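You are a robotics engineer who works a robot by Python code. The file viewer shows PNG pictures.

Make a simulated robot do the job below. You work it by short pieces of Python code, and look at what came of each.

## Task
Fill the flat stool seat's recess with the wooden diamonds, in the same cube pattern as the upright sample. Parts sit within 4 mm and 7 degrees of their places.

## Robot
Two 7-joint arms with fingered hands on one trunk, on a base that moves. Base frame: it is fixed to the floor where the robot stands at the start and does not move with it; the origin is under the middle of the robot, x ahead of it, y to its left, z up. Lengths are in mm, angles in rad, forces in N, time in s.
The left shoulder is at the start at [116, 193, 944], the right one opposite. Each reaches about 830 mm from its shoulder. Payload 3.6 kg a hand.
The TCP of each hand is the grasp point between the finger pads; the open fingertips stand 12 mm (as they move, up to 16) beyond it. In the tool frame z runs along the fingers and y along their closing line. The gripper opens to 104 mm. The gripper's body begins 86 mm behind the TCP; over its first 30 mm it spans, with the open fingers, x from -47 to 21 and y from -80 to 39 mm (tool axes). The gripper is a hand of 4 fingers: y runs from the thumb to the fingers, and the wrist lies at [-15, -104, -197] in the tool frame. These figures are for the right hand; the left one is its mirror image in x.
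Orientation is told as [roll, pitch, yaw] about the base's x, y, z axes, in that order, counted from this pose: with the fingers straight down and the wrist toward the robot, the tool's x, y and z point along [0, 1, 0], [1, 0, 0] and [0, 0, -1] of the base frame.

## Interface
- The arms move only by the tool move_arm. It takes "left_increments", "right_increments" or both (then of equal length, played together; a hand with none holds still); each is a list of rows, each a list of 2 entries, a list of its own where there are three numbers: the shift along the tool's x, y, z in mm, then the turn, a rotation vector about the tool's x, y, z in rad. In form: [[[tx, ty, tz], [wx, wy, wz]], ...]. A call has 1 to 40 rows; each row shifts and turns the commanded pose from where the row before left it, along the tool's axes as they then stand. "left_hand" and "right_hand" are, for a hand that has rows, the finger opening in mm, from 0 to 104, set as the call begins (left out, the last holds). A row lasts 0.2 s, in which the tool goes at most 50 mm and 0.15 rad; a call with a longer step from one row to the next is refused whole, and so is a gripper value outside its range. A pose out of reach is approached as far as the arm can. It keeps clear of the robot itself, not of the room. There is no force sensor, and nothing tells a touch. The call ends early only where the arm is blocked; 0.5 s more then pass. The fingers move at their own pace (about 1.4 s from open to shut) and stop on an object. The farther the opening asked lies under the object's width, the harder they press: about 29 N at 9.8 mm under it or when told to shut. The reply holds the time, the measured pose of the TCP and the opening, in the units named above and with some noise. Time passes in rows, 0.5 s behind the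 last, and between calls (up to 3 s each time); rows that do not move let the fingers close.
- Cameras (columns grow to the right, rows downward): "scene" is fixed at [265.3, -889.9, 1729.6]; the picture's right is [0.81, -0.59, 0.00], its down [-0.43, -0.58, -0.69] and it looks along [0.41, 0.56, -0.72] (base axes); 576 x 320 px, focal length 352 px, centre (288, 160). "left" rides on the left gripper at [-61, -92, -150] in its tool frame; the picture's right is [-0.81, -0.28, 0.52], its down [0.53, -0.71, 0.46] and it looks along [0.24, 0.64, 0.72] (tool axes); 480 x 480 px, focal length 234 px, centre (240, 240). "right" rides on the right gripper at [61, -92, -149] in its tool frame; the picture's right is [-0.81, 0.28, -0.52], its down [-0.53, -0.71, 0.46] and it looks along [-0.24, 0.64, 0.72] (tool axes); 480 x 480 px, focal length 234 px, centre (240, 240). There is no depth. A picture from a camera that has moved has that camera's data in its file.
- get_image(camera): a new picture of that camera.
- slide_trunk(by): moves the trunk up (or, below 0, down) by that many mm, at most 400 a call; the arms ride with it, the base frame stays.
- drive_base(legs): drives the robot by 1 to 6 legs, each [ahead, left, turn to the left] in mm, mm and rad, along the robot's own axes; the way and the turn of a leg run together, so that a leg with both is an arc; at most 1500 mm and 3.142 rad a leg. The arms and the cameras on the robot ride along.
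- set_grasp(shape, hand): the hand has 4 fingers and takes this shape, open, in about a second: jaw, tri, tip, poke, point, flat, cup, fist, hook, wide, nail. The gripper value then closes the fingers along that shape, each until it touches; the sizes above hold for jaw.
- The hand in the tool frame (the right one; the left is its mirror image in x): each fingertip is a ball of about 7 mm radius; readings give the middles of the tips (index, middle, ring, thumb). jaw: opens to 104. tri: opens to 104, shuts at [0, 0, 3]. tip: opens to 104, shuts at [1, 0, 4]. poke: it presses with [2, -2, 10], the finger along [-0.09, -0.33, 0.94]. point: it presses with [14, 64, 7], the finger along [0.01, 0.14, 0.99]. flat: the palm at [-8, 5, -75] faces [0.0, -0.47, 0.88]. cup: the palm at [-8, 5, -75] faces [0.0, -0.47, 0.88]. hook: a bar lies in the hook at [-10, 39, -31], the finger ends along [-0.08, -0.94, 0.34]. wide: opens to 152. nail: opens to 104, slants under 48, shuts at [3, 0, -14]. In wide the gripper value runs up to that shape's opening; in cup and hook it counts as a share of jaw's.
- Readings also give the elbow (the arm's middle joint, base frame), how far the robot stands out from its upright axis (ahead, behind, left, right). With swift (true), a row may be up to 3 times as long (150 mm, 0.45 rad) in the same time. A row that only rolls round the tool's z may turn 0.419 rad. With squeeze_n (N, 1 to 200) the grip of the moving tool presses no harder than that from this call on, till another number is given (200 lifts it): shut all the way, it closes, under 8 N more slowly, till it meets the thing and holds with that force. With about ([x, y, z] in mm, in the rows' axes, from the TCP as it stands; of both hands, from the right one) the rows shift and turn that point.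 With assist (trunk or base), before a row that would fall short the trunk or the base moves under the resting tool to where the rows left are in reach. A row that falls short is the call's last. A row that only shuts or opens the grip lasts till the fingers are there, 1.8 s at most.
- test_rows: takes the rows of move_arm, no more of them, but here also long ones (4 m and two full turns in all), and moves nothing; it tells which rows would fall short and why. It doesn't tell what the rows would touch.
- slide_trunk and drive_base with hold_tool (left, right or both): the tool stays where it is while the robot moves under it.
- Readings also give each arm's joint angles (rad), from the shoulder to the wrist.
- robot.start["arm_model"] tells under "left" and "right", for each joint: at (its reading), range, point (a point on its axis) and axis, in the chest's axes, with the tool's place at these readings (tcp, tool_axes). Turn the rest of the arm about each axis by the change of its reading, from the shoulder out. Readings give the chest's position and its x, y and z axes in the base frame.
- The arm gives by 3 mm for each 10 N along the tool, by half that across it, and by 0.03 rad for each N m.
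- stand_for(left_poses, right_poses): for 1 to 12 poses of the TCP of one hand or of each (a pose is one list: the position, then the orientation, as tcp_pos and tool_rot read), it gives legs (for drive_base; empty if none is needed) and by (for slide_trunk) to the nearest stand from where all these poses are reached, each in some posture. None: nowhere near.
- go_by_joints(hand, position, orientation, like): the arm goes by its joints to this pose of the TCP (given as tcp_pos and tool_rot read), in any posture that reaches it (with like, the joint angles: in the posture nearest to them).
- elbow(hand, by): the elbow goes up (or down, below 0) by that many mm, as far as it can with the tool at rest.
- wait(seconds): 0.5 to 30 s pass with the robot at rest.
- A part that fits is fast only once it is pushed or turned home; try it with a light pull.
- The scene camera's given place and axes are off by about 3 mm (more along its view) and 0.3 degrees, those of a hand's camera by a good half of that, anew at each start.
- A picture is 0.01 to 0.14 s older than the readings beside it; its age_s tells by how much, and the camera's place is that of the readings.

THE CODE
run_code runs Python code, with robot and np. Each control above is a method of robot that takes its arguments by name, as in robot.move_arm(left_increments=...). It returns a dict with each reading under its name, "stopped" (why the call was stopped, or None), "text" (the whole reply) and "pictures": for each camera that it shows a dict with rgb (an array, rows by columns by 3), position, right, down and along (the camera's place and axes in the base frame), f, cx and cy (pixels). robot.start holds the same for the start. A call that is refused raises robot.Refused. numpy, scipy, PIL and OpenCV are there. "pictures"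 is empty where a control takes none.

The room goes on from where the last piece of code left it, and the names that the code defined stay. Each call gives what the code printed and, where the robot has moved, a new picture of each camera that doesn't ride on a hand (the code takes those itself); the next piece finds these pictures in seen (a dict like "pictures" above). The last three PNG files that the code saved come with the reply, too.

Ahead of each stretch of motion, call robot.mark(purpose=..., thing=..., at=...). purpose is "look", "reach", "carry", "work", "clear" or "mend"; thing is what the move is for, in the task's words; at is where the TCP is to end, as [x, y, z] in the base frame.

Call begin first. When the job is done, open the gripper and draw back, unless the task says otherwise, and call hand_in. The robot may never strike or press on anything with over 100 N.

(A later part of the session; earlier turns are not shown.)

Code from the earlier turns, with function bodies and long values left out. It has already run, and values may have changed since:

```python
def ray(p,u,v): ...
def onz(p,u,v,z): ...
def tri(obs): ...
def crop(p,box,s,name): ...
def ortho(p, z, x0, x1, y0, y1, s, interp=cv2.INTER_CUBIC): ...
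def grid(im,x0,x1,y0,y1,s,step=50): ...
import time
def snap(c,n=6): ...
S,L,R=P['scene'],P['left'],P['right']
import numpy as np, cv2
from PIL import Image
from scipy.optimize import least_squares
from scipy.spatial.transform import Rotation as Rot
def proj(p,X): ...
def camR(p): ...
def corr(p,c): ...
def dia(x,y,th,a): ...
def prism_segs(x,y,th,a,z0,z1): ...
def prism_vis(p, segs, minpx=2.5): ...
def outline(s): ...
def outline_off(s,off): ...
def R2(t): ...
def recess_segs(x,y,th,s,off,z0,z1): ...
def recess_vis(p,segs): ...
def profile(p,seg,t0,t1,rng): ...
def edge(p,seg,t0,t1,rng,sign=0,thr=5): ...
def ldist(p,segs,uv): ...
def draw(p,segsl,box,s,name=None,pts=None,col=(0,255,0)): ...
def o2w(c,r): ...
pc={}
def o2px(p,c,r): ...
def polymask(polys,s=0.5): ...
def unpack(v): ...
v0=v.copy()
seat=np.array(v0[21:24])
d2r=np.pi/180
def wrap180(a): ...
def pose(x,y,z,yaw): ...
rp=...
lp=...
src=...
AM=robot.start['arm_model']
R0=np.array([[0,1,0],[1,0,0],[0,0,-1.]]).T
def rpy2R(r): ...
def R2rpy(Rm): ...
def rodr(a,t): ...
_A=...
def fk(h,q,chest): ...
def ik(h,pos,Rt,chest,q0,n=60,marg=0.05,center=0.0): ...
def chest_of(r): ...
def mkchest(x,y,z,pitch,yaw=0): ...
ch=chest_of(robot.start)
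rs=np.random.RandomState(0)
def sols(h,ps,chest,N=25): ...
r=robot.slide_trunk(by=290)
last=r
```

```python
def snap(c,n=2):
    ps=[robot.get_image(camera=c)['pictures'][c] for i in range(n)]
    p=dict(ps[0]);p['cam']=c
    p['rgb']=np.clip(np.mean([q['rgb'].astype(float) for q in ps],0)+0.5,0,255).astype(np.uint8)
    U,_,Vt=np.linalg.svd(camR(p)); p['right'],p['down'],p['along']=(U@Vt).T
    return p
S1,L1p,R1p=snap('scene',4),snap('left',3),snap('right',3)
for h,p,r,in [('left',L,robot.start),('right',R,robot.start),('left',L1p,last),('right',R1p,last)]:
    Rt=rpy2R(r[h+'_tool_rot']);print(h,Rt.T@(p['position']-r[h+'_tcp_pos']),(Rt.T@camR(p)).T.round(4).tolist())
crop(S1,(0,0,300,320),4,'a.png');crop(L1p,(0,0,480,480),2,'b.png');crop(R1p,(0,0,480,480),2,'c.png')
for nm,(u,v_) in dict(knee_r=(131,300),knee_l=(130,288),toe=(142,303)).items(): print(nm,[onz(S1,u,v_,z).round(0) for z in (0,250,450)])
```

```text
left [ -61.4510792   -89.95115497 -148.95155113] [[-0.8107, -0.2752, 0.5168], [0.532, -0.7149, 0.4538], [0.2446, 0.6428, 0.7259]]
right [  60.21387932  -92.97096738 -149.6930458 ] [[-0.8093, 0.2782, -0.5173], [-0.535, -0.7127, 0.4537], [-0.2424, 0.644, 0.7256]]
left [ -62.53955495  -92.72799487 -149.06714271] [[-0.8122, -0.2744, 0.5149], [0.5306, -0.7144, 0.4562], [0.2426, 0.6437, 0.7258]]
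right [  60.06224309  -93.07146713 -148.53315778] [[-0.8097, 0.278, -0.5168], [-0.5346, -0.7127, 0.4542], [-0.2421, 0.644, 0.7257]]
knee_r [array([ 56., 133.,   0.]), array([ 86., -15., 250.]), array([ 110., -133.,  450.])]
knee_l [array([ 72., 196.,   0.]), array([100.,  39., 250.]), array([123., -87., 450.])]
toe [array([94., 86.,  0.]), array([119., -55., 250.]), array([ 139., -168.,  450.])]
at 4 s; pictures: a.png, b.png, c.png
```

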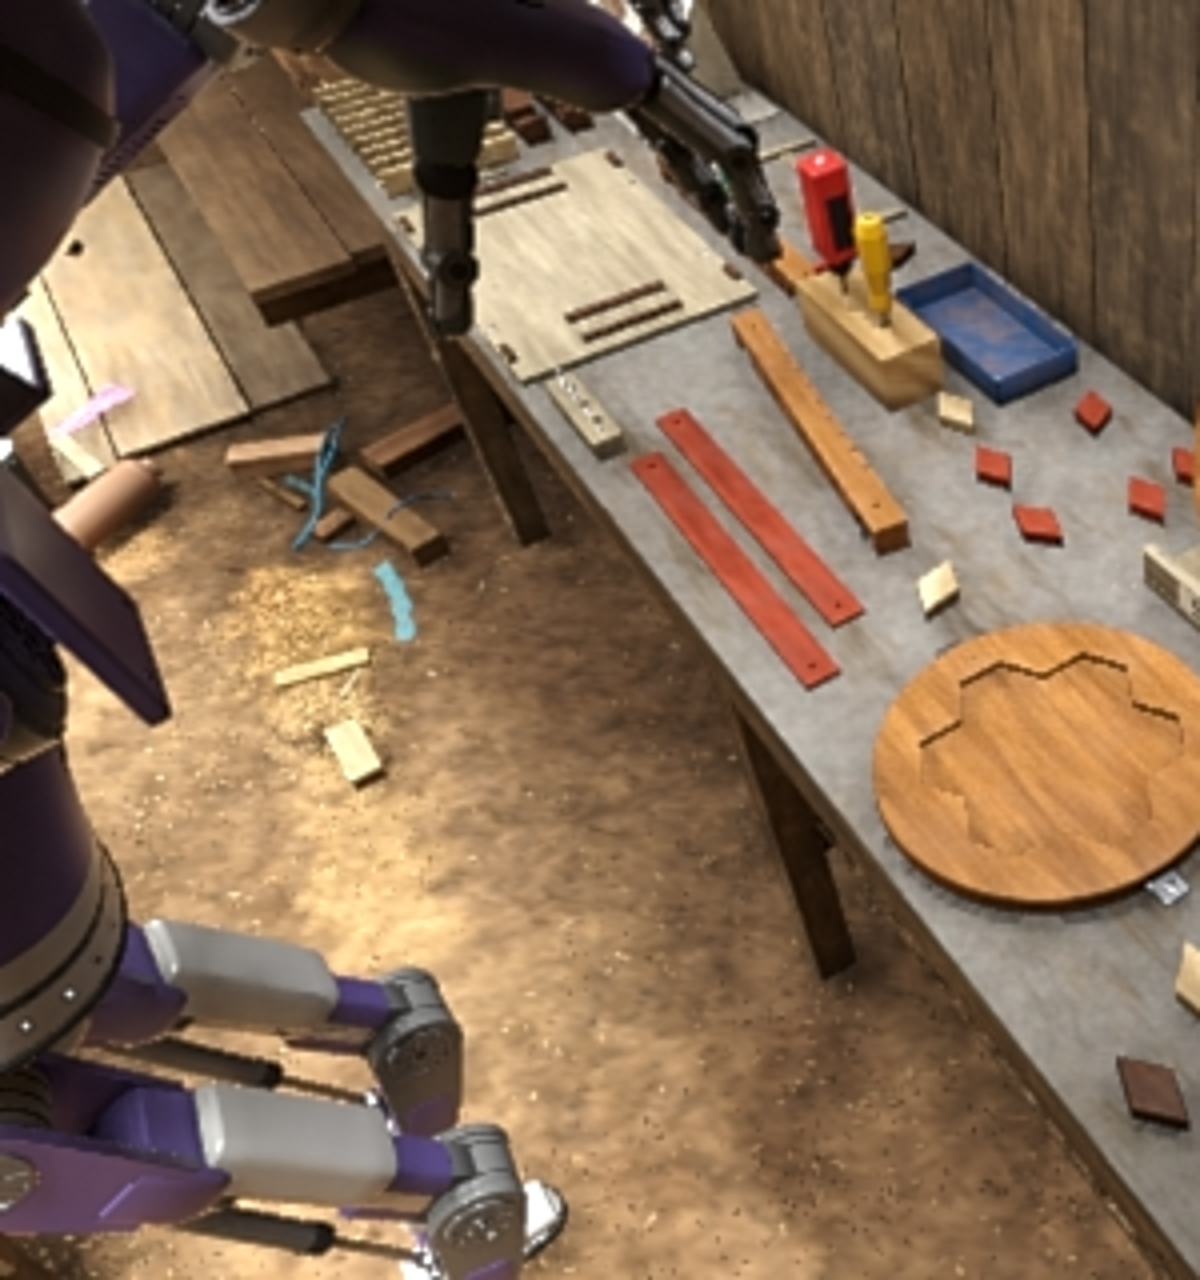

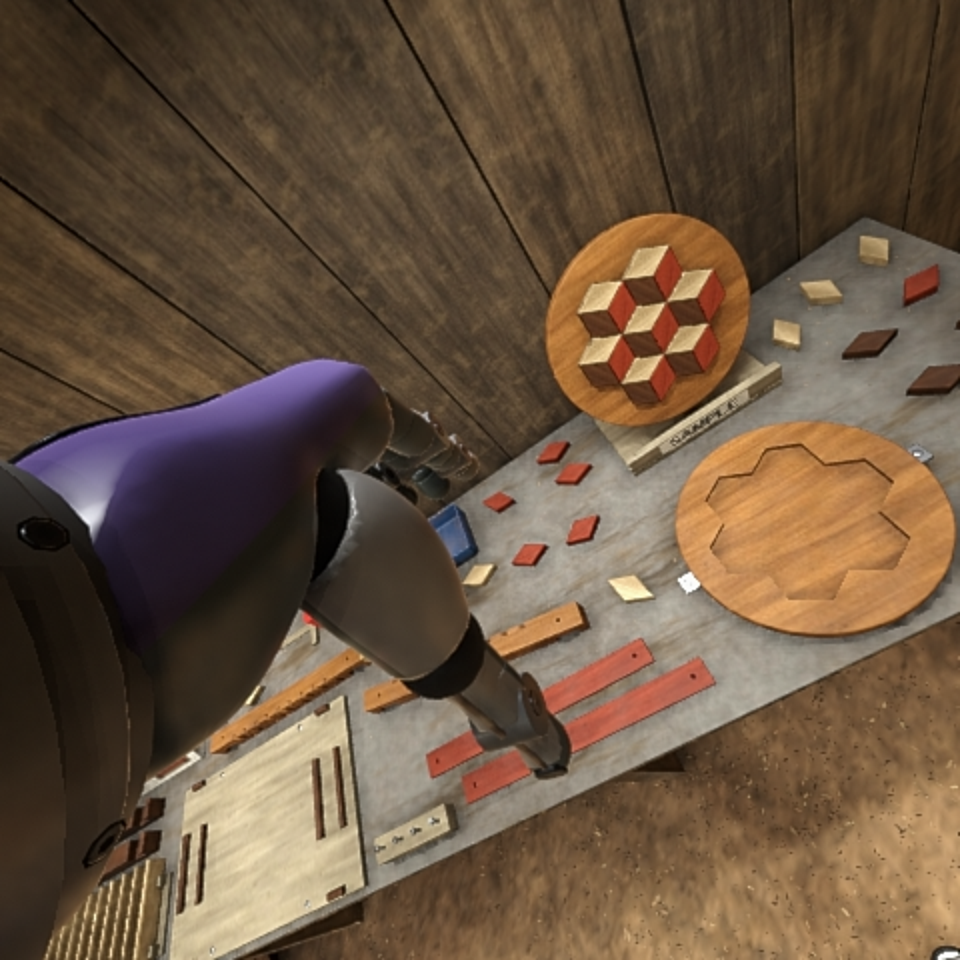

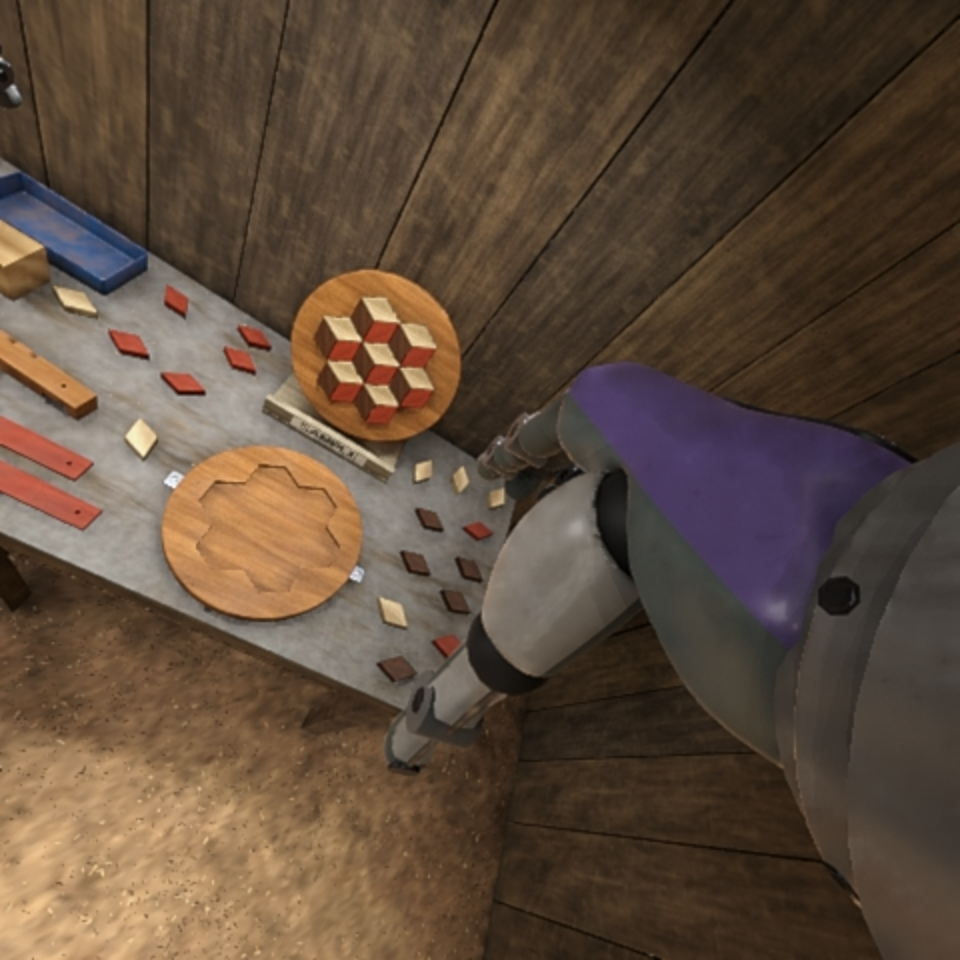

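```python
print('wall',onz(R1p,497/2,900/2,0),onz(R1p,520/2,760/2,0))
for nm,(u,v_) in dict(block=(88,188),slat=(80,166),rag=(100,158),beam=(108,138),leg2=(132,135),leg1=(208,243),pipe=(38,120)).items(): print(nm,onz(S1,u,v_,0).round(0))
# sample: cube centre and top of disc
print(tri([(L1p,648/2,328/2),(R1p,374/2,358/2)]))
print('top cube apex',tri([(L,567/2,87/2),(R,441/2,190/2)]))
for nm,a,b in [('board R top',(767/2,190/2),(470/2,374/2)),('board L top',(560/2,336/2),(310/2,268/2))]: print(nm,tri([(L,*a),(R,*b)]))
# disc fit by outline points
pr=np.array([(455,78),(342,205),(568,215),(455,338),(375,118),(535,112),(372,295),(540,295)])/2
pl=np.array([(429,120),(719,100),(570,289),(470,235),(670,228),(440,45),(708,20)])/2
def disc(v):
    c=v[:3];n=np.array([-np.cos(v[3])*np.cos(.032),-np.cos(v[3])*np.sin(.032),np.sin(v[3])]);r=[]
    for p,pp in ((R,pr),(L,pl)):
        for u,w in pp:
            d=ray(p,u,w);X=p['position']+d*((c-p['position'])@n)/(d@n);r.append(np.linalg.norm(X-c)-v[4])
    return r
o=least_squares(disc,[900,-230,980,0.2,150]);print(o.x,o.fun.round(1))
chr_=chest_of(last)
def chest_at(bx,by,byaw=0):
    Rz=Rot.from_euler('z',byaw).as_matrix();return Rz@(chr_[0]-[-1.1,-0.5,0])+[bx,by,0],Rz@Rot.from_euler('y',0.3752).as_matrix()
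qn=np.array([0.6,0.4,-0.6,1.7,-0.1,-1.45,0.8])
def feas(h,ps,chest,q0=qn):
    q,ok,pts=ik(h,np.array(ps[:3]),rpy2R(ps[3:]),chest,q0,n=80,center=0.3)
    return ok,q,pts[3]
for b in [(300,-225,0),(320,-260,0),(320,-300,0)]:
    cs=chest_at(*b);print(b)
    for k in pc:
        th=np.degrees(pc[k][2]);h='right' if pc[k][1]<-240 else 'left';s=''
        for sg in (60,-60):
            y=wrap180(th+sg);ok,q,e=feas(h,pose(*pc[k][:2],822,y),cs);s+=f' | {y:.0f} {ok} el {q[3]:.2f} q6 {q[5]:.2f} q7 {q[6]:.2f}'
        print(' ',k,s)
```

```text
wall [  307.53065609 -1345.63383664     0.        ] [  684.76936883 -1327.89855287     0.        ]
block [ 79. 995.   0.]
slat [  88. 1223.   -0.]
rag [ 218. 1221.    0.]
beam [ 323. 1393.    0.]
leg2 [ 474. 1322.    0.]
leg1 [509. 194.   0.]
pipe [ -46. 1914.    0.]
(array([ 886.63304501, -226.62051942, 1008.03162622]), [array([0.2, 0.3]), array([ 0.2, -0.2])])
top cube apex (array([ 811.57479498, -210.02610681, 1049.54238781]), [array([2.7, 3.6]), array([ 1.2, -3.2])])
board R top (array([ 821.88336245, -357.62365314,  855.56330423]), [array([-0.6, -1.4]), array([-0.7,  0.9])])
board L top (array([ 808.14907943, -111.96373699,  861.23650014]), [array([0.6, 1. ]), array([ 0.6, -0.9])])
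[ 9.10820055e+02 -2.30603241e+02  9.80413948e+02  4.42944405e-01
  1.45402025e+02] [-2.1  2.6 -1.7  4.1 -2.7  1.4  5.4 -0.1  1.7 -1.8 -0.3 -4.9 -6.2  3.9
  0.6]
(300, -225, 0)
  L1  | -31 True el 1.15 q6 -1.02 q7 -0.89 | 29 True el 1.56 q6 -1.03 q7 0.84
  L2  | -79 True el 1.93 q6 -0.94 q7 -0.99 | -19 True el 2.26 q6 -0.88 q7 0.69
  L3  | 52 True el 1.07 q6 -1.03 q7 -0.78 | -68 True el 1.07 q6 -1.64 q7 1.44
  L4  | 73 False el 0.52 q6 -1.33 q7 -1.53 | -47 True el 1.08 q6 -1.35 q7 1.14
  L5  | 48 False el 0.48 q6 -1.17 q7 -1.31 | -72 True el 0.51 q6 -1.25 q7 1.35
  L6  | -50 True el 2.39 q6 -1.58 q7 0.96 | 10 True el 2.37 q6 -0.81 q7 1.07
  R1  | -60 False el 0.50 q6 -1.29 q7 -1.48 | -0 True el 1.07 q6 -0.87 q7 0.11
  R2  | -32 True el 1.54 q6 -0.83 q7 -0.45 | 28 True el 1.81 q6 -1.25 q7 1.00
  R3  | -18 True el 1.85 q6 -0.91 q7 0.38 | 42 True el 1.87 q6 -1.60 q7 1.00
  R4  | -38 True el 1.27 q6 -0.92 q7 -0.38 | 22 True el 1.47 q6 -1.31 q7 0.97
  R5  | -31 True el 0.85 q6 -0.90 q7 -0.51 | 29 True el 1.06 q6 -1.19 q7 0.99
  R6  | -9 True el 1.54 q6 -0.97 q7 0.59 | 51 True el 1.03 q6 -1.15 q7 -1.11
  R7  | -18 True el 2.27 q6 -1.01 q7 0.60 | 42 True el 1.95 q6 0.17 q7 0.74
  D1  | -38 True el 1.79 q6 -1.54 q7 1.04 | 22 True el 1.72 q6 -0.87 q7 0.19
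  D2  | -44 True el 1.89 q6 -1.44 q7 1.13 | 16 True el 1.74 q6 -0.66 q7 0.09
  D3  | -39 True el 2.13 q6 -1.59 q7 0.97 | 21 True el 2.06 q6 -0.78 q7 0.45
  D4  | -41 True el 2.14 q6 -1.41 q7 1.15 | 19 True el 1.95 q6 -0.36 q7 0.45
  D5  | -19 False el 2.46 q6 -1.00 q7 0.77 | 41 True el 2.27 q6 -0.17 q7 1.62
(320, -260, 0)
  L1  | -31 True el 1.09 q6 -1.08 q7 -1.00 | 29 True el 1.55 q6 -0.95 q7 0.81
  L2  | -79 True el 1.93 q6 -0.92 q7 -1.12 | -19 True el 2.27 q6 -0.72 q7 0.78
  L3  | 52 True el 1.23 q6 -0.99 q7 -0.61 | -68 True el 1.15 q6 -1.70 q7 1.46
  L4  | 73 False el 0.19 q6 -1.29 q7 -1.68 | -47 True el 1.21 q6 -1.44 q7 1.18
  L5  | 48 False el 0.19 q6 -1.13 q7 -1.45 | -72 True el 0.83 q6 -1.43 q7 1.34
  L6  | -50 True el 2.42 q6 -1.58 q7 0.99 | 10 True el 2.45 q6 -0.95 q7 1.09
  R1  | -60 False el 0.48 q6 -1.34 q7 -1.54 | -0 True el 1.11 q6 -0.85 q7 0.04
  R2  | -32 True el 1.53 q6 -0.83 q7 -0.58 | 28 True el 1.83 q6 -1.17 q7 1.00
  R3  | -18 True el 1.88 q6 -0.83 q7 0.34 | 42 True el 1.95 q6 -1.58 q7 1.02
  R4  | -38 True el 1.33 q6 -0.92 q7 -0.43 | 22 True el 1.57 q6 -1.29 q7 0.95
  R5  | -31 True el 0.96 q6 -0.92 q7 -0.52 | 29 True el 1.19 q6 -1.21 q7 0.95
  R6  | -9 True el 1.68 q6 -1.04 q7 0.71 | 51 True el 1.26 q6 -1.07 q7 -0.94
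  R7  | -18 True el 2.37 q6 -1.04 q7 0.70 | 42 True el 2.08 q6 0.03 q7 0.59
  D1  | -38 True el 1.86 q6 -1.60 q7 1.00 | 22 True el 1.84 q6 -0.92 q7 0.33
  D2  | -44 True el 2.00 q6 -1.52 q7 1.09 | 16 True el 1.88 q6 -0.67 q7 0.31
  D3  | -39 True el 2.19 q6 -1.61 q7 0.91 | 21 True el 2.16 q6 -0.86 q7 0.56
  D4  | -41 True el 2.23 q6 -1.49 q7 1.08 | 19 True el 2.08 q6 -0.44 q7 0.71
  D5  | -19 False el 2.46 q6 -1.04 q7 1.03 | 41 True el 2.38 q6 -0.34 q7 1.55
(320, -300, 0)
  L1  | -31 True el 0.86 q6 -1.17 q7 -1.19 | 29 True el 1.43 q6 -0.87 q7 0.69
  L2  | -79 True el 1.85 q6 -0.98 q7 -1.27 | -19 True el 2.20 q6 -0.54 q7 0.86
  L3  | 52 True el 1.25 q6 -0.96 q7 -0.51 | -68 True el 1.07 q6 -1.73 q7 1.55
  L4  | 73 True el 0.48 q6 -1.27 q7 -1.47 | -47 True el 1.19 q6 -1.48 q7 1.23
  L5  | 48 True el 0.58 q6 -1.12 q7 -1.17 | -72 True el 0.85 q6 -1.48 q7 1.40
  L6  | -50 True el 2.39 q6 -1.61 q7 1.01 | 10 False el 2.46 q6 -1.10 q7 0.96
  R1  | -60 False el 0.48 q6 -1.38 q7 -1.59 | -0 True el 0.97 q6 -0.84 q7 -0.14
  R2  | -32 True el 1.40 q6 -0.92 q7 -0.75 | 28 True el 1.75 q6 -1.07 q7 0.95
  R3  | -18 True el 1.81 q6 -0.75 q7 0.21 | 42 True el 1.93 q6 -1.52 q7 1.07
  R4  | -38 True el 1.26 q6 -0.95 q7 -0.57 | 22 True el 1.55 q6 -1.23 q7 0.90
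  R5  | -31 True el 0.85 q6 -0.95 q7 -0.68 | 29 True el 1.17 q6 -1.16 q7 0.89
  R6  | -9 True el 1.73 q6 -1.11 q7 0.78 | 51 True el 1.36 q6 -1.01 q7 -0.81
  R7  | -18 True el 2.43 q6 -1.12 q7 0.94 | 42 True el 2.18 q6 -0.13 q7 0.70
  D1  | -38 True el 1.84 q6 -1.63 q7 1.01 | 22 True el 1.86 q6 -0.99 q7 0.42
  D2  | -44 True el 2.02 q6 -1.59 q7 1.02 | 16 True el 1.95 q6 -0.77 q7 0.42
  D3  | -39 True el 2.17 q6 -1.63 q7 0.90 | 21 True el 2.19 q6 -0.99 q7 0.60
  D4  | -41 True el 2.26 q6 -1.55 q7 0.99 | 19 True el 2.16 q6 -0.62 q7 0.68
  D5  | -19 False el 2.46 q6 -1.22 q7 1.20 | 41 True el 2.45 q6 -0.47 q7 1.23
at 4 s; pictures: none, as the robot has not moved
```

```python
sS=42.03
HEX={'C':(0,0),'W':(0,2),'E':(0,-2),'NW':(1.5,1),'NE':(1.5,-1),'SW':(-1.5,1),'SE':(-1.5,-1)}
def cell_local(n,s=None):
    s=s or sS
    hx,c=n.split('.');hc=np.array([HEX[hx][0]*s,HEX[hx][1]*s*np.sqrt(3)/2])
    ang={'L':0,'D':120,'R':240}[c]*d2r
    return np.r_[hc+s/2*np.array([np.cos(ang),np.sin(ang)]),{'L':90,'D':30,'R':-30}[c]*d2r]
def s2w(q): return np.r_[seat[:2]+R2(seat[2])@q[:2],q[2]+seat[2]]
def w2s(q): return np.r_[R2(-seat[2])@(np.array(q[:2])-seat[:2]),q[2]-seat[2]]
CELLS=[h+'.'+c for h in HEX for c in 'LDR']
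def here_ok(h,poses,b):
    ps=[[p[0]-b[0]-1.1,p[1]-b[1]-0.5]+list(p[2:]) for p in poses]
    r=robot.stand_for(**{h+'_poses':ps});return r['legs']==[] and r['by']==0
b=(310,-240);cs=chest_at(*b)
t=time.time()
for n in CELLS:
    w=s2w(cell_local(n));s=n.ljust(5)+str(w[:2].round(0))
    for h in ['right','left']:
        s+=' || '+h
        for y in {'L':[-28,32],'D':[-28,92 if h=='right' else -88],'R':[32,92 if h=='right' else -88]}[n[-1]]:
            ps=pose(*w[:2],840,y);ok,q,e=feas(h,ps,cs)
            s+=f' | {y} {int(ok)}{int(here_ok(h,[ps],b))} el{q[3]:.2f} q6 {q[5]:.1f}'
    print(s)
print(time.time()-t)
```

```text
C.L  [ 653. -239.] || right | -28 11 el2.07 q6 -1.7 | 32 11 el2.24 q6 -1.4 || left | -28 11 el2.25 q6 -1.4 | 32 11 el2.05 q6 -1.7
C.D  [ 621. -222.] || right | -28 10 el2.09 q6 -1.7 | 92 11 el2.08 q6 -1.1 || left | -28 11 el2.35 q6 -1.4 | -88 11 el2.14 q6 -1.1
C.R  [ 622. -258.] || right | 32 11 el2.35 q6 -1.4 | 92 11 el2.11 q6 -1.1 || left | 32 11 el2.06 q6 -1.7 | -88 11 el2.09 q6 -1.1
W.L  [ 651. -166.] || right | -28 11 el1.86 q6 -1.7 | 32 11 el2.11 q6 -1.5 || left | -28 11 el2.34 q6 -1.3 | 32 11 el2.22 q6 -1.7
W.D  [ 619. -149.] || right | -28 10 el1.86 q6 -1.7 | 92 11 el1.96 q6 -1.1 || left | -28 11 el2.43 q6 -1.2 | -88 11 el2.17 q6 -1.0
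W.R  [ 620. -186.] || right | 32 11 el2.22 q6 -1.5 | 92 11 el2.03 q6 -1.1 || left | 32 11 el2.25 q6 -1.6 | -88 11 el2.16 q6 -1.0
E.L  [ 655. -312.] || right | -28 11 el2.23 q6 -1.6 | 32 11 el2.32 q6 -1.2 || left | -28 11 el2.10 q6 -1.5 | 32 11 el1.82 q6 -1.7
E.D  [ 623. -295.] || right | -28 11 el2.26 q6 -1.6 | 92 11 el2.13 q6 -1.0 || left | -28 11 el2.21 q6 -1.5 | -88 11 el2.04 q6 -1.1
E.R  [ 625. -331.] || right | 32 11 el2.41 q6 -1.2 | 92 11 el2.13 q6 -1.0 || left | 32 11 el1.81 q6 -1.7 | -88 11 el1.97 q6 -1.1
NW.L [ 715. -201.] || right | -28 11 el1.81 q6 -1.7 | 32 11 el2.00 q6 -1.3 || left | -28 11 el2.12 q6 -1.3 | 32 11 el1.98 q6 -1.7
NW.D [ 683. -184.] || right | -28 11 el1.84 q6 -1.7 | 92 11 el1.81 q6 -1.1 || left | -28 11 el2.24 q6 -1.3 | -88 11 el1.95 q6 -1.1
NW.R [ 684. -220.] || right | 32 11 el2.13 q6 -1.4 | 92 11 el1.85 q6 -1.1 || left | 32 11 el2.02 q6 -1.7 | -88 11 el1.92 q6 -1.1
NE.L [ 717. -273.] || right | -28 11 el1.99 q6 -1.7 | 32 11 el2.10 q6 -1.2 || left | -28 11 el2.01 q6 -1.4 | 32 11 el1.79 q6 -1.8
NE.D [ 685. -256.] || right | -28 11 el2.04 q6 -1.7 | 92 11 el1.89 q6 -1.1 || left | -28 11 el2.13 q6 -1.4 | -88 11 el1.88 q6 -1.1
NE.R [ 686. -293.] || right | 32 11 el2.22 q6 -1.2 | 92 11 el1.90 q6 -1.1 || left | 32 11 el1.81 q6 -1.7 | -88 11 el1.83 q6 -1.1
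SW.L [ 589. -205.] || right | -28 10 el2.09 q6 -1.6 | 32 11 el2.33 q6 -1.5 || left | -28 11 el2.44 q6 -1.4 | 32 11 el2.26 q6 -1.6
SW.D [ 557. -188.] || right | -28 10 el2.07 q6 -1.6 | 92 11 el2.21 q6 -1.1 || left | -28 01 el2.46 q6 -1.3 | -88 11 el2.35 q6 -1.0
SW.R [ 558. -224.] || right | 32 11 el2.42 q6 -1.4 | 92 11 el2.26 q6 -1.1 || left | 32 11 el2.25 q6 -1.6 | -88 11 el2.32 q6 -1.1
SE.L [ 591. -277.] || right | -28 11 el2.28 q6 -1.6 | 32 11 el2.44 q6 -1.4 || left | -28 11 el2.31 q6 -1.5 | 32 11 el2.05 q6 -1.7
SE.D [ 559. -260.] || right | -28 11 el2.29 q6 -1.6 | 92 11 el2.30 q6 -1.1 || left | -28 11 el2.40 q6 -1.4 | -88 11 el2.27 q6 -1.1
SE.R [ 560. -297.] || right | 32 01 el2.46 q6 -1.3 | 92 11 el2.32 q6 -1.0 || left | 32 11 el2.03 q6 -1.6 | -88 11 el2.21 q6 -1.2
24.32938289642334
at 4 s; pictures: scene
```

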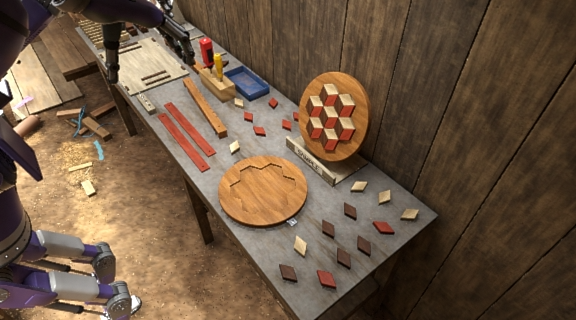

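```python
def PP(k,y,z=822): return pose(*pc[k][:2],z,y)
def CP(n,y,z=840): return pose(*s2w(cell_local(n))[:2],z,y)
tests={'right':dict(L5a=PP('L5',-72),L5b=PP('L5',48),L4=PP('L4',-47),L4b=PP('L4',73),L3=PP('L3',-68),L3b=PP('L3',52),L6=PP('L6',10),D5=PP('D5',41),R7=PP('R7',-18),CD=CP('C.D',-28),SED=CP('SE.D',-28),NWD=CP('NW.D',-28),ER=CP('E.R',32)),
'left':dict(L1=PP('L1',-31),L1b=PP('L1',29),R1=PP('R1',0),R5=PP('R5',-31),R5b=PP('R5',29),SER=CP('SE.R',-88),SERb=CP('SE.R',32),CR=CP('C.R',32),SWD=CP('SW.D',-28))}
for b in [(290,-250),(300,-240),(300,-270),(315,-255)]:
    cs=chest_at(*b);s=str(b)
    for h in tests:
        for k,ps in tests[h].items():
            ok,q,e=feas(h,ps,cs);s+=f' {k}:{int(ok)}{int(here_ok(h,[ps],b))}({q[3]:.2f})'
    print(s)
```

```text
(290, -250) L5a:10(0.32) L5b:00(0.48) L4:10(1.01) L4b:00(0.48) L3:10(0.96) L3b:10(1.02) L6:11(2.38) D5:11(2.32) R7:11(2.29) CD:10(2.02) SED:11(2.23) NWD:11(1.76) ER:11(2.35) L1:10(0.98) L1b:10(1.46) R1:10(0.93) R5:10(0.69) R5b:10(0.98) SER:11(2.18) SERb:11(2.04) CR:11(2.04) SWD:01(2.46)
(300, -240) L5a:10(0.55) L5b:00(0.48) L4:10(1.09) L4b:00(0.51) L3:10(1.05) L3b:10(1.08) L6:11(2.39) D5:11(2.31) R7:11(2.29) CD:10(2.07) SED:11(2.27) NWD:11(1.81) ER:11(2.39) L1:10(1.09) L1b:11(1.53) R1:10(1.03) R5:10(0.82) R5b:10(1.06) SER:11(2.19) SERb:11(2.02) CR:11(2.04) SWD:01(2.46)
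(300, -270) L5a:10(0.59) L5b:00(0.48) L4:10(1.08) L4b:00(0.49) L3:10(1.00) L3b:10(1.11) L6:11(2.42) D5:11(2.37) R7:11(2.35) CD:10(1.98) SED:11(2.19) NWD:11(1.72) ER:11(2.37) L1:10(0.93) L1b:10(1.44) R1:10(0.94) R5:10(0.75) R5b:10(1.05) SER:11(2.23) SERb:11(2.11) CR:11(2.12) SWD:00(2.46)
(315, -255) L5a:10(0.77) L5b:00(0.31) L4:10(1.18) L4b:00(0.08) L3:10(1.13) L3b:10(1.20) L6:11(2.43) D5:11(2.36) R7:11(2.35) CD:10(2.05) SED:11(2.25) NWD:11(1.80) ER:11(2.41) L1:10(1.09) L1b:11(1.54) R1:10(1.09) R5:10(0.93) R5b:10(1.16) SER:11(2.25) SERb:11(2.08) CR:11(2.11) SWD:00(2.46)
at 4 s; pictures: scene
```

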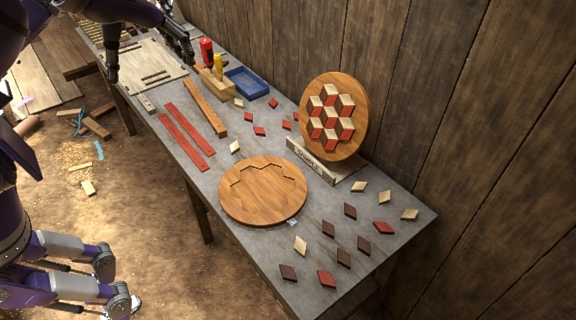

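```python
robot.mark(purpose='reach',thing='wooden diamonds',at=[603,-482,880])
r=robot.drive_base(legs=[[310,-251,0.0]])
print(r['text']);last=r
```

```text
time_s: 7.3
left_tcp_pos: [785.2, -272.9, 1354.2]
left_tool_rot: [0.002, -0.006, -0.002]
left_width: 103.7
left_shape: jaw
left_fingertips: [[-6.1, 58.1, 2.9], [10.5, 59.3, 3.9], [28.4, 60.8, -0.2], [0.2, -58.9, 1.0]]
left_joint angles: [2.367, 0.175, -1.04, 1.435, 1.251, -2.011, 1.127]
left_elbow: [640.7, -29.4, 1375.3]
right_tcp_pos: [687.0, -602.2, 1423.8]
right_tool_rot: [0.0, -0.001, -0.003]
right_width: 103.8
right_shape: jaw
right_fingertips: [[5.9, 57.8, 2.8], [-11.5, 58.3, 4.8], [-29.0, 58.5, -0.4], [0.9, -59.8, 2.1]]
right_joint angles: [0.49, 2.251, 0.567, 1.511, -0.993, 1.534, -2.845]
right_elbow: [356.9, -675.6, 1446.4]
trunk travel left (down, up): [-463.0, 73.0]
robot x, y, heading: [304.7, -250.2, -0.001]
stands out: [554.0, 260.0, 295.0, 500.0]
chest position: [343.0, -251.5, 1242.4]
chest axes: [[0.9303, -0.0013, -0.3667], [0.0016, 1.0, 0.0004], [0.3667, -0.0009, 0.9303]]
at 7 s; pictures: scene
```

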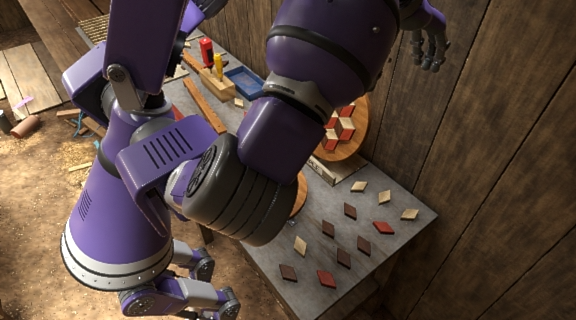

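```python
cs=chest_of(last)
ps=PP('L6',10,900)
ok,qT,e=feas('right',ps,cs);print(ok,qT.round(2),e.round(0))
q0=np.array(last['right_joint angles'])
for t in np.linspace(0,1,11):
    p,Rm,pts,_=fk('right',q0+(qT-q0)*t,cs);print(round(t,1),p.round(0),Rm[:,2].round(2),'el',pts[3].round(0),'wr',pts[5].round(0))
ps2=pose(690,40,940,-55)
ok,qL,e=feas('left',ps2,cs);print(ok,qL.round(2),e.round(0))
q0=np.array(last['left_joint angles'])
for t in np.linspace(0,1,11):
    p,Rm,pts,_=fk('left',q0+(qL-q0)*t,cs);print(round(t,1),p.round(0),Rm[:,2].round(2),'el',pts[3].round(0),'wr',pts[5].round(0))
```

```text
False [-0.34  1.14  0.1   2.46  0.38 -1.1   0.83] [ 299. -729. 1119.]
0.0 [ 689. -602. 1423.] [ 0.  0. -1.] el [ 362. -677. 1445.] wr [ 584. -617. 1620.]
0.1 [ 739. -551. 1382.] [ 0.03  0.46 -0.89] el [ 380. -699. 1416.] wr [ 627. -638. 1555.]
0.2 [ 776. -510. 1359.] [ 0.08  0.83 -0.56] el [ 394. -718. 1383.] wr [ 658. -653. 1484.]
0.3 [ 808. -492. 1345.] [ 0.22  0.97 -0.09] el [ 403. -734. 1348.] wr [ 675. -660. 1411.]
0.4 [ 839. -503. 1324.] [0.46 0.83 0.33] el [ 405. -745. 1310.] wr [ 680. -660. 1339.]
0.5 [ 862. -534. 1279.] [0.74 0.45 0.5 ] el [ 401. -753. 1273.] wr [ 673. -653. 1271.]
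0.6 [ 868. -572. 1204.] [ 0.94 -0.01  0.35] el [ 391. -756. 1236.] wr [ 655. -640. 1209.]
0.7 [ 846. -599. 1107.] [ 0.93 -0.36 -0.06] el [ 376. -755. 1201.] wr [ 629. -622. 1156.]
0.8 [ 790. -605. 1004.] [ 0.7  -0.48 -0.53] el [ 355. -750. 1169.] wr [ 596. -600. 1114.]
0.9 [ 708. -587.  917.] [ 0.31 -0.36 -0.88] el [ 329. -742. 1142.] wr [ 559. -576. 1084.]
1.0 [ 608. -549.  859.] [-0.08 -0.09 -0.99] el [ 299. -729. 1119.] wr [ 521. -550. 1065.]
True [ 0.2   1.49 -0.11  2.08  1.71 -0.8  -0.61] [ 386.  252. 1201.]
0.0 [ 787. -272. 1354.] [ 0.  0. -1.] el [ 640.  -30. 1376.] wr [ 681. -257. 1550.]
0.1 [ 812. -246. 1296.] [-0.13 -0.09 -0.99] el [ 657.   12. 1314.] wr [ 737. -194. 1500.]
0.2 [ 827. -214. 1237.] [-0.21 -0.18 -0.96] el [ 654.   53. 1251.] wr [ 776. -131. 1438.]
0.3 [ 833. -178. 1179.] [-0.26 -0.26 -0.93] el [ 634.   92. 1194.] wr [ 796.  -70. 1371.]
0.4 [ 829. -138. 1123.] [-0.26 -0.31 -0.91] el [ 598.  128. 1148.] wr [ 795.  -14. 1306.]
0.5 [ 816.  -96. 1072.] [-0.23 -0.34 -0.91] el [ 552.  161. 1118.] wr [ 779.   36. 1248.]
0.6 [ 794.  -55. 1028.] [-0.19 -0.32 -0.93] el [ 503.  189. 1106.] wr [ 752.   77. 1203.]
0.7 [768. -18. 994.] [-0.14 -0.27 -0.95] el [ 457.  213. 1112.] wr [ 720.  108. 1172.]
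0.8 [740.  12. 970.] [-0.09 -0.19 -0.98] el [ 419.  232. 1132.] wr [ 688.  129. 1154.]
0.9 [714.  33. 953.] [-0.05 -0.09 -0.99] el [ 394.  245. 1164.] wr [ 662.  137. 1143.]
1.0 [690.  40. 940.] [-0.  0. -1.] el [ 386.  252. 1201.] wr [ 642.  134. 1137.]
at 7 s; pictures: none, as the robot has not moved
```

```python
q,segs=unpack(v0);Sc,Lc,Rc=q
# sample pattern plane from the 6-fold vertices seen in both hand pictures
def lp(u,w): return (225+u/8,w/8)
Lpts=[lp(592,325),lp(343,545),lp(595,683),lp(842,478),lp(325,160),lp(362,872)]
Rpts=[(1062/5+30,312/5+50),(945/5+30,219/5+50),(943/5+30,384/5+50),(1050/5+30,462/5+50),None,None]
crop(R,(170,30,290,175),8,'a.png')
X=[tri([(Lc,*a),(Rc,*b)]) for a,b in [(Lpts[0],(1062/5+30,312/5+50))]]
print(X)
cs=chest_of(last)
ps=pose(700,-500,930,55)
ok,qT,e=feas('right',ps,cs);print(ok,qT.round(2),e.round(0))
q0=np.array(last['right_joint angles'])
for t in np.linspace(0,1,11):
    p,Rm,pts,_=fk('right',q0+(qT-q0)*t,cs);print(round(t,1),p.round(0),Rm[:,2].round(2),'el',pts[3].round(0),'wr',pts[5].round(0))
```

```text
[(array([ 910.25774214, -264.81697621, 1004.00298008]), [array([0.1, 0.1]), array([ 0. , -0.1])])]
True [ 0.6   1.32 -0.45  2.12  1.49 -0.9  -0.41] [ 406. -743. 1154.]
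0.0 [ 689. -602. 1423.] [ 0.  0. -1.] el [ 362. -677. 1445.] wr [ 584. -617. 1620.]
0.1 [ 717. -551. 1409.] [ 0.04  0.47 -0.88] el [ 364. -697. 1420.] wr [ 604. -649. 1575.]
0.2 [ 740. -516. 1422.] [ 0.06  0.85 -0.53] el [ 367. -714. 1394.] wr [ 622. -675. 1526.]
0.3 [ 766. -513. 1447.] [ 0.14  0.99 -0.02] el [ 370. -728. 1367.] wr [ 637. -694. 1473.]
0.4 [ 802. -545. 1458.] [0.3  0.83 0.46] el [ 374. -740. 1337.] wr [ 649. -704. 1418.]
0.5 [ 843. -599. 1432.] [0.55 0.44 0.71] el [ 378. -749. 1307.] wr [ 659. -705. 1362.]
0.6 [ 878. -649. 1355.] [ 0.79 -0.02  0.61] el [ 383. -754. 1276.] wr [ 665. -698. 1307.]
0.7 [ 890. -669. 1238.] [ 0.92 -0.34  0.19] el [ 388. -756. 1245.] wr [ 668. -682. 1255.]
0.8 [ 866. -646. 1107.] [ 0.83 -0.42 -0.37] el [ 394. -755. 1214.] wr [ 667. -659. 1207.]
0.9 [ 800. -583.  995.] [ 0.5  -0.26 -0.83] el [ 400. -751. 1184.] wr [ 661. -629. 1164.]
1.0 [ 700. -500.  930.] [ 0. -0. -1.] el [ 406. -743. 1154.] wr [ 652. -594. 1127.]
at 7 s; pictures: a.png
```

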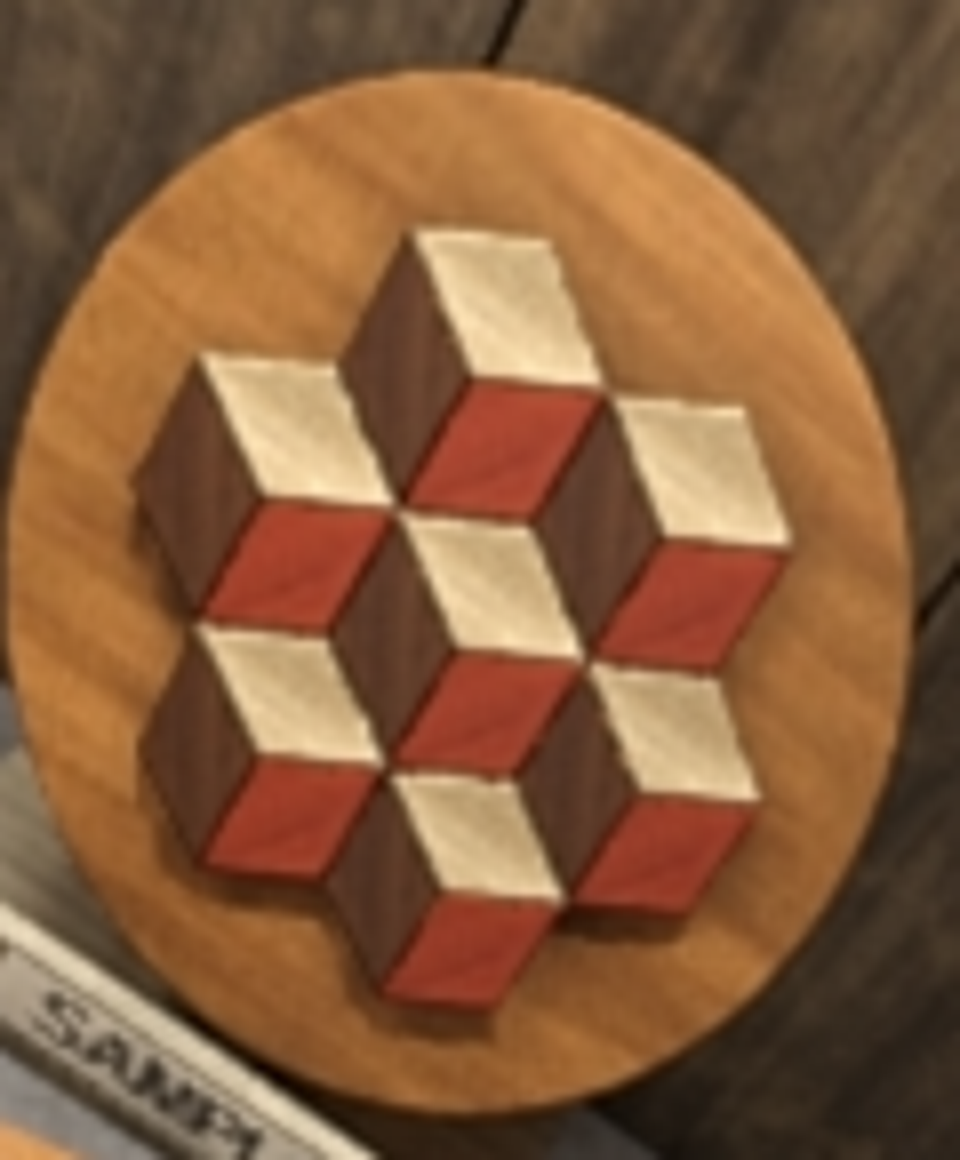

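```python
rp_=lambda u,w:(170+u/8,30+w/8)
X=np.array([tri([(Lc,*a),(Rc,*b)])[0] for a,b in [(lp(592,325),rp_(585,660)),(lp(343,545),rp_(398,510)),(lp(595,683),rp_(388,768)),(lp(842,478),rp_(565,905)),(lp(325,160),rp_(605,390)),(lp(362,872),rp_(195,622))]])
print(X.round(1))
robot.mark(purpose='reach',thing='wooden diamonds on the right',at=[700,-500,930])
r=robot.go_by_joints(hand='right',position=[700,-500,930],orientation=[0,0,55*d2r],like=[float(x) for x in qT])
print(r['text']);last=r
r=robot.set_grasp(shape='tip',hand='right')
print(r['text']);last=r
R2p=snap('right');crop(R2p,(0,0,480,480),2,'a.png')
```

```text
[[ 914.9 -266.3 1002.5]
 [ 914.1 -194.5 1001.6]
 [ 888.6 -231.9  944.7]
 [ 891.9 -304.1  944. ]
 [ 936.3 -229.1 1060.2]
 [ 881.8 -159.4  947.4]]
time_s: 10.9
left_tcp_pos: [784.9, -272.4, 1354.6]
left_tool_rot: [0.002, -0.006, -0.002]
left_width: 103.7
left_shape: jaw
left_fingertips: [[-6.1, 58.1, 2.9], [10.5, 59.3, 3.9], [28.4, 60.8, -0.2], [0.2, -58.9, 1.0]]
left_joint angles: [2.365, 0.175, -1.04, 1.435, 1.251, -2.011, 1.127]
left_elbow: [640.7, -29.4, 1375.3]
right_tcp_pos: [699.8, -500.1, 929.5]
right_tool_rot: [0.002, 0.004, 0.956]
right_width: 103.8
right_shape: jaw
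right_fingertips: [[5.9, 57.8, 2.8], [-11.5, 58.3, 4.8], [-27.8, 59.6, -0.3], [0.9, -59.8, 2.1]]
right_joint angles: [0.602, 1.314, -0.456, 2.115, 1.484, -0.913, -0.405]
right_elbow: [401.5, -743.7, 1150.6]
trunk travel left (down, up): [-463.0, 73.0]
robot x, y, heading: [304.8, -250.3, -0.001]
stands out: [553.0, 260.0, 295.0, 565.0]
chest position: [342.7, -251.2, 1242.6]
chest axes: [[0.9306, -0.0015, -0.3661], [0.0016, 1.0, 0.0], [0.3661, -0.0006, 0.9306]]
time_s: 11.8
left_tcp_pos: [784.7, -272.5, 1354.6]
left_tool_rot: [0.002, -0.006, -0.002]
left_width: 103.7
left_shape: jaw
left_fingertips: [[-6.1, 58.1, 2.9], [10.5, 59.3, 3.9], [28.4, 60.8, -0.2], [0.2, -58.9, 1.0]]
left_joint angles: [2.365, 0.173, -1.04, 1.435, 1.251, -2.011, 1.127]
left_elbow: [640.7, -29.4, 1375.3]
right_tcp_pos: [700.2, -500.0, 929.8]
right_tool_rot: [-0.001, 0.002, 0.956]
right_width: 97.7
right_shape: tip
right_fingertips: [[0.5, 58.4, 1.9], [-8.4, -2.0, -45.6], [-24.7, -7.3, -52.8], [0.9, -59.8, 2.1]]
right_joint angles: [0.602, 1.314, -0.456, 2.115, 1.482, -0.913, -0.407]
right_elbow: [401.5, -743.7, 1150.6]
trunk travel left (down, up): [-463.0, 73.0]
robot x, y, heading: [304.8, -250.3, -0.001]
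stands out: [553.0, 260.0, 295.0, 565.0]
chest position: [342.6, -251.2, 1242.6]
chest axes: [[0.9306, -0.0015, -0.366], [0.0016, 1.0, 0.0], [0.366, -0.0006, 0.9306]]
at 12 s; pictures: scene, a.png
```

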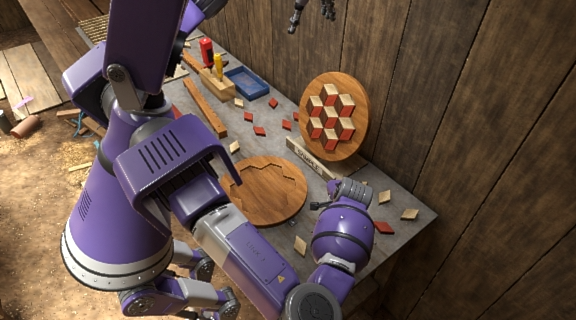

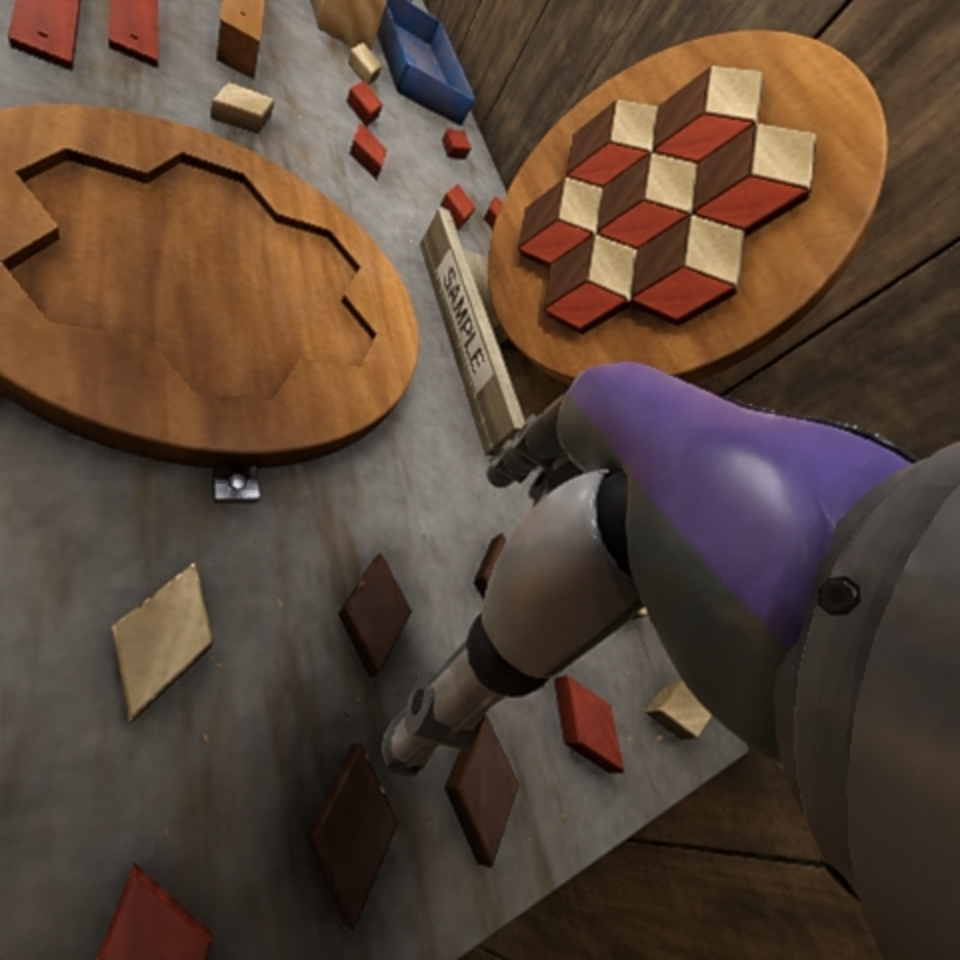

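```python
# nominal mounts (camera in tool frame)
def orth(M): U,_,Vt=np.linalg.svd(M);return U@Vt
MT={'right':(np.array([60.8,-92.3,-149.3]),orth(np.array([[-0.8098,0.2770,-0.5170],[-0.5340,-0.7133,0.4543],[-0.2432,0.6437,0.7256]]).T)),
    'left':(np.array([-61.2,-92.0,-149.6]),orth(np.array([[-0.8105,-0.2760,0.5168],[0.5325,-0.7140,0.4545],[0.2436,0.6435,0.7257]]).T))}
def tool_from_cam(h,p):
    Rt=camR(p)@MT[h][1].T;return p['position']-Rt@MT[h][0],Rt
for h,p in [('right',R),('right',R1p),('right',R2p),('left',L),('left',L1p)]:
    t,Rt=tool_from_cam(h,p);print(h,t.round(2),R2rpy(Rt).round(4))
print(fk('right',last['right_joint angles'],chest_of(last))[0])
def drawtips(p,h,tips,box,s,segs=[]):
    im=draw(p,segs,box,s);q=dict(p);q['position']=MT[h][0];q['right'],q['down'],q['along']=MT[h][1].T
    for t in (tips[0],tips[3]):
        t=np.array(t);d=t-q['position'];e1=np.cross(d,[1,0,0]);e1/=np.linalg.norm(e1);e2=np.cross(d,e1);e2/=np.linalg.norm(e2)
        a=np.linspace(0,2*np.pi,40);uv=(proj(q,t+7*(np.outer(np.cos(a),e1)+np.outer(np.sin(a),e2)))-box[:2])*s
        cv2.polylines(im,[uv.astype(np.int32)],True,(255,255,0),1,cv2.LINE_AA)
    return im
g=lambda im:(255*(im/255.)**0.6).astype(np.uint8)
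a=np.hstack([g(drawtips(R2p,'right',last['right_fingertips'],b,10)) for b in [(225,200,295,270),(175,330,245,400)]])
b=np.hstack([g(drawtips(L,'left',robot.start['left_fingertips'],b,10)) for b in [(185,190,255,260),(235,330,305,400)]])
Image.fromarray(np.vstack([a,b])).save('a.png')
```

```text
right [ 379.67 -348.01 1133.29] [-0.0004 -0.0007 -0.0006]
right [ 380.79 -349.59 1421.21] [ 0.0013 -0.0009 -0.0009]
right [ 700.21 -499.01  930.71] [-2.000e-03  2.000e-04  9.566e-01]
left [ 478.09  -20.79 1063.52] [ 0.0013 -0.0004  0.0012]
left [ 476.3   -22.69 1351.08] [ 0.0005 -0.0037 -0.0007]
[ 701.00467988 -500.05590552  929.25606514]
at 12 s; pictures: a.png
```

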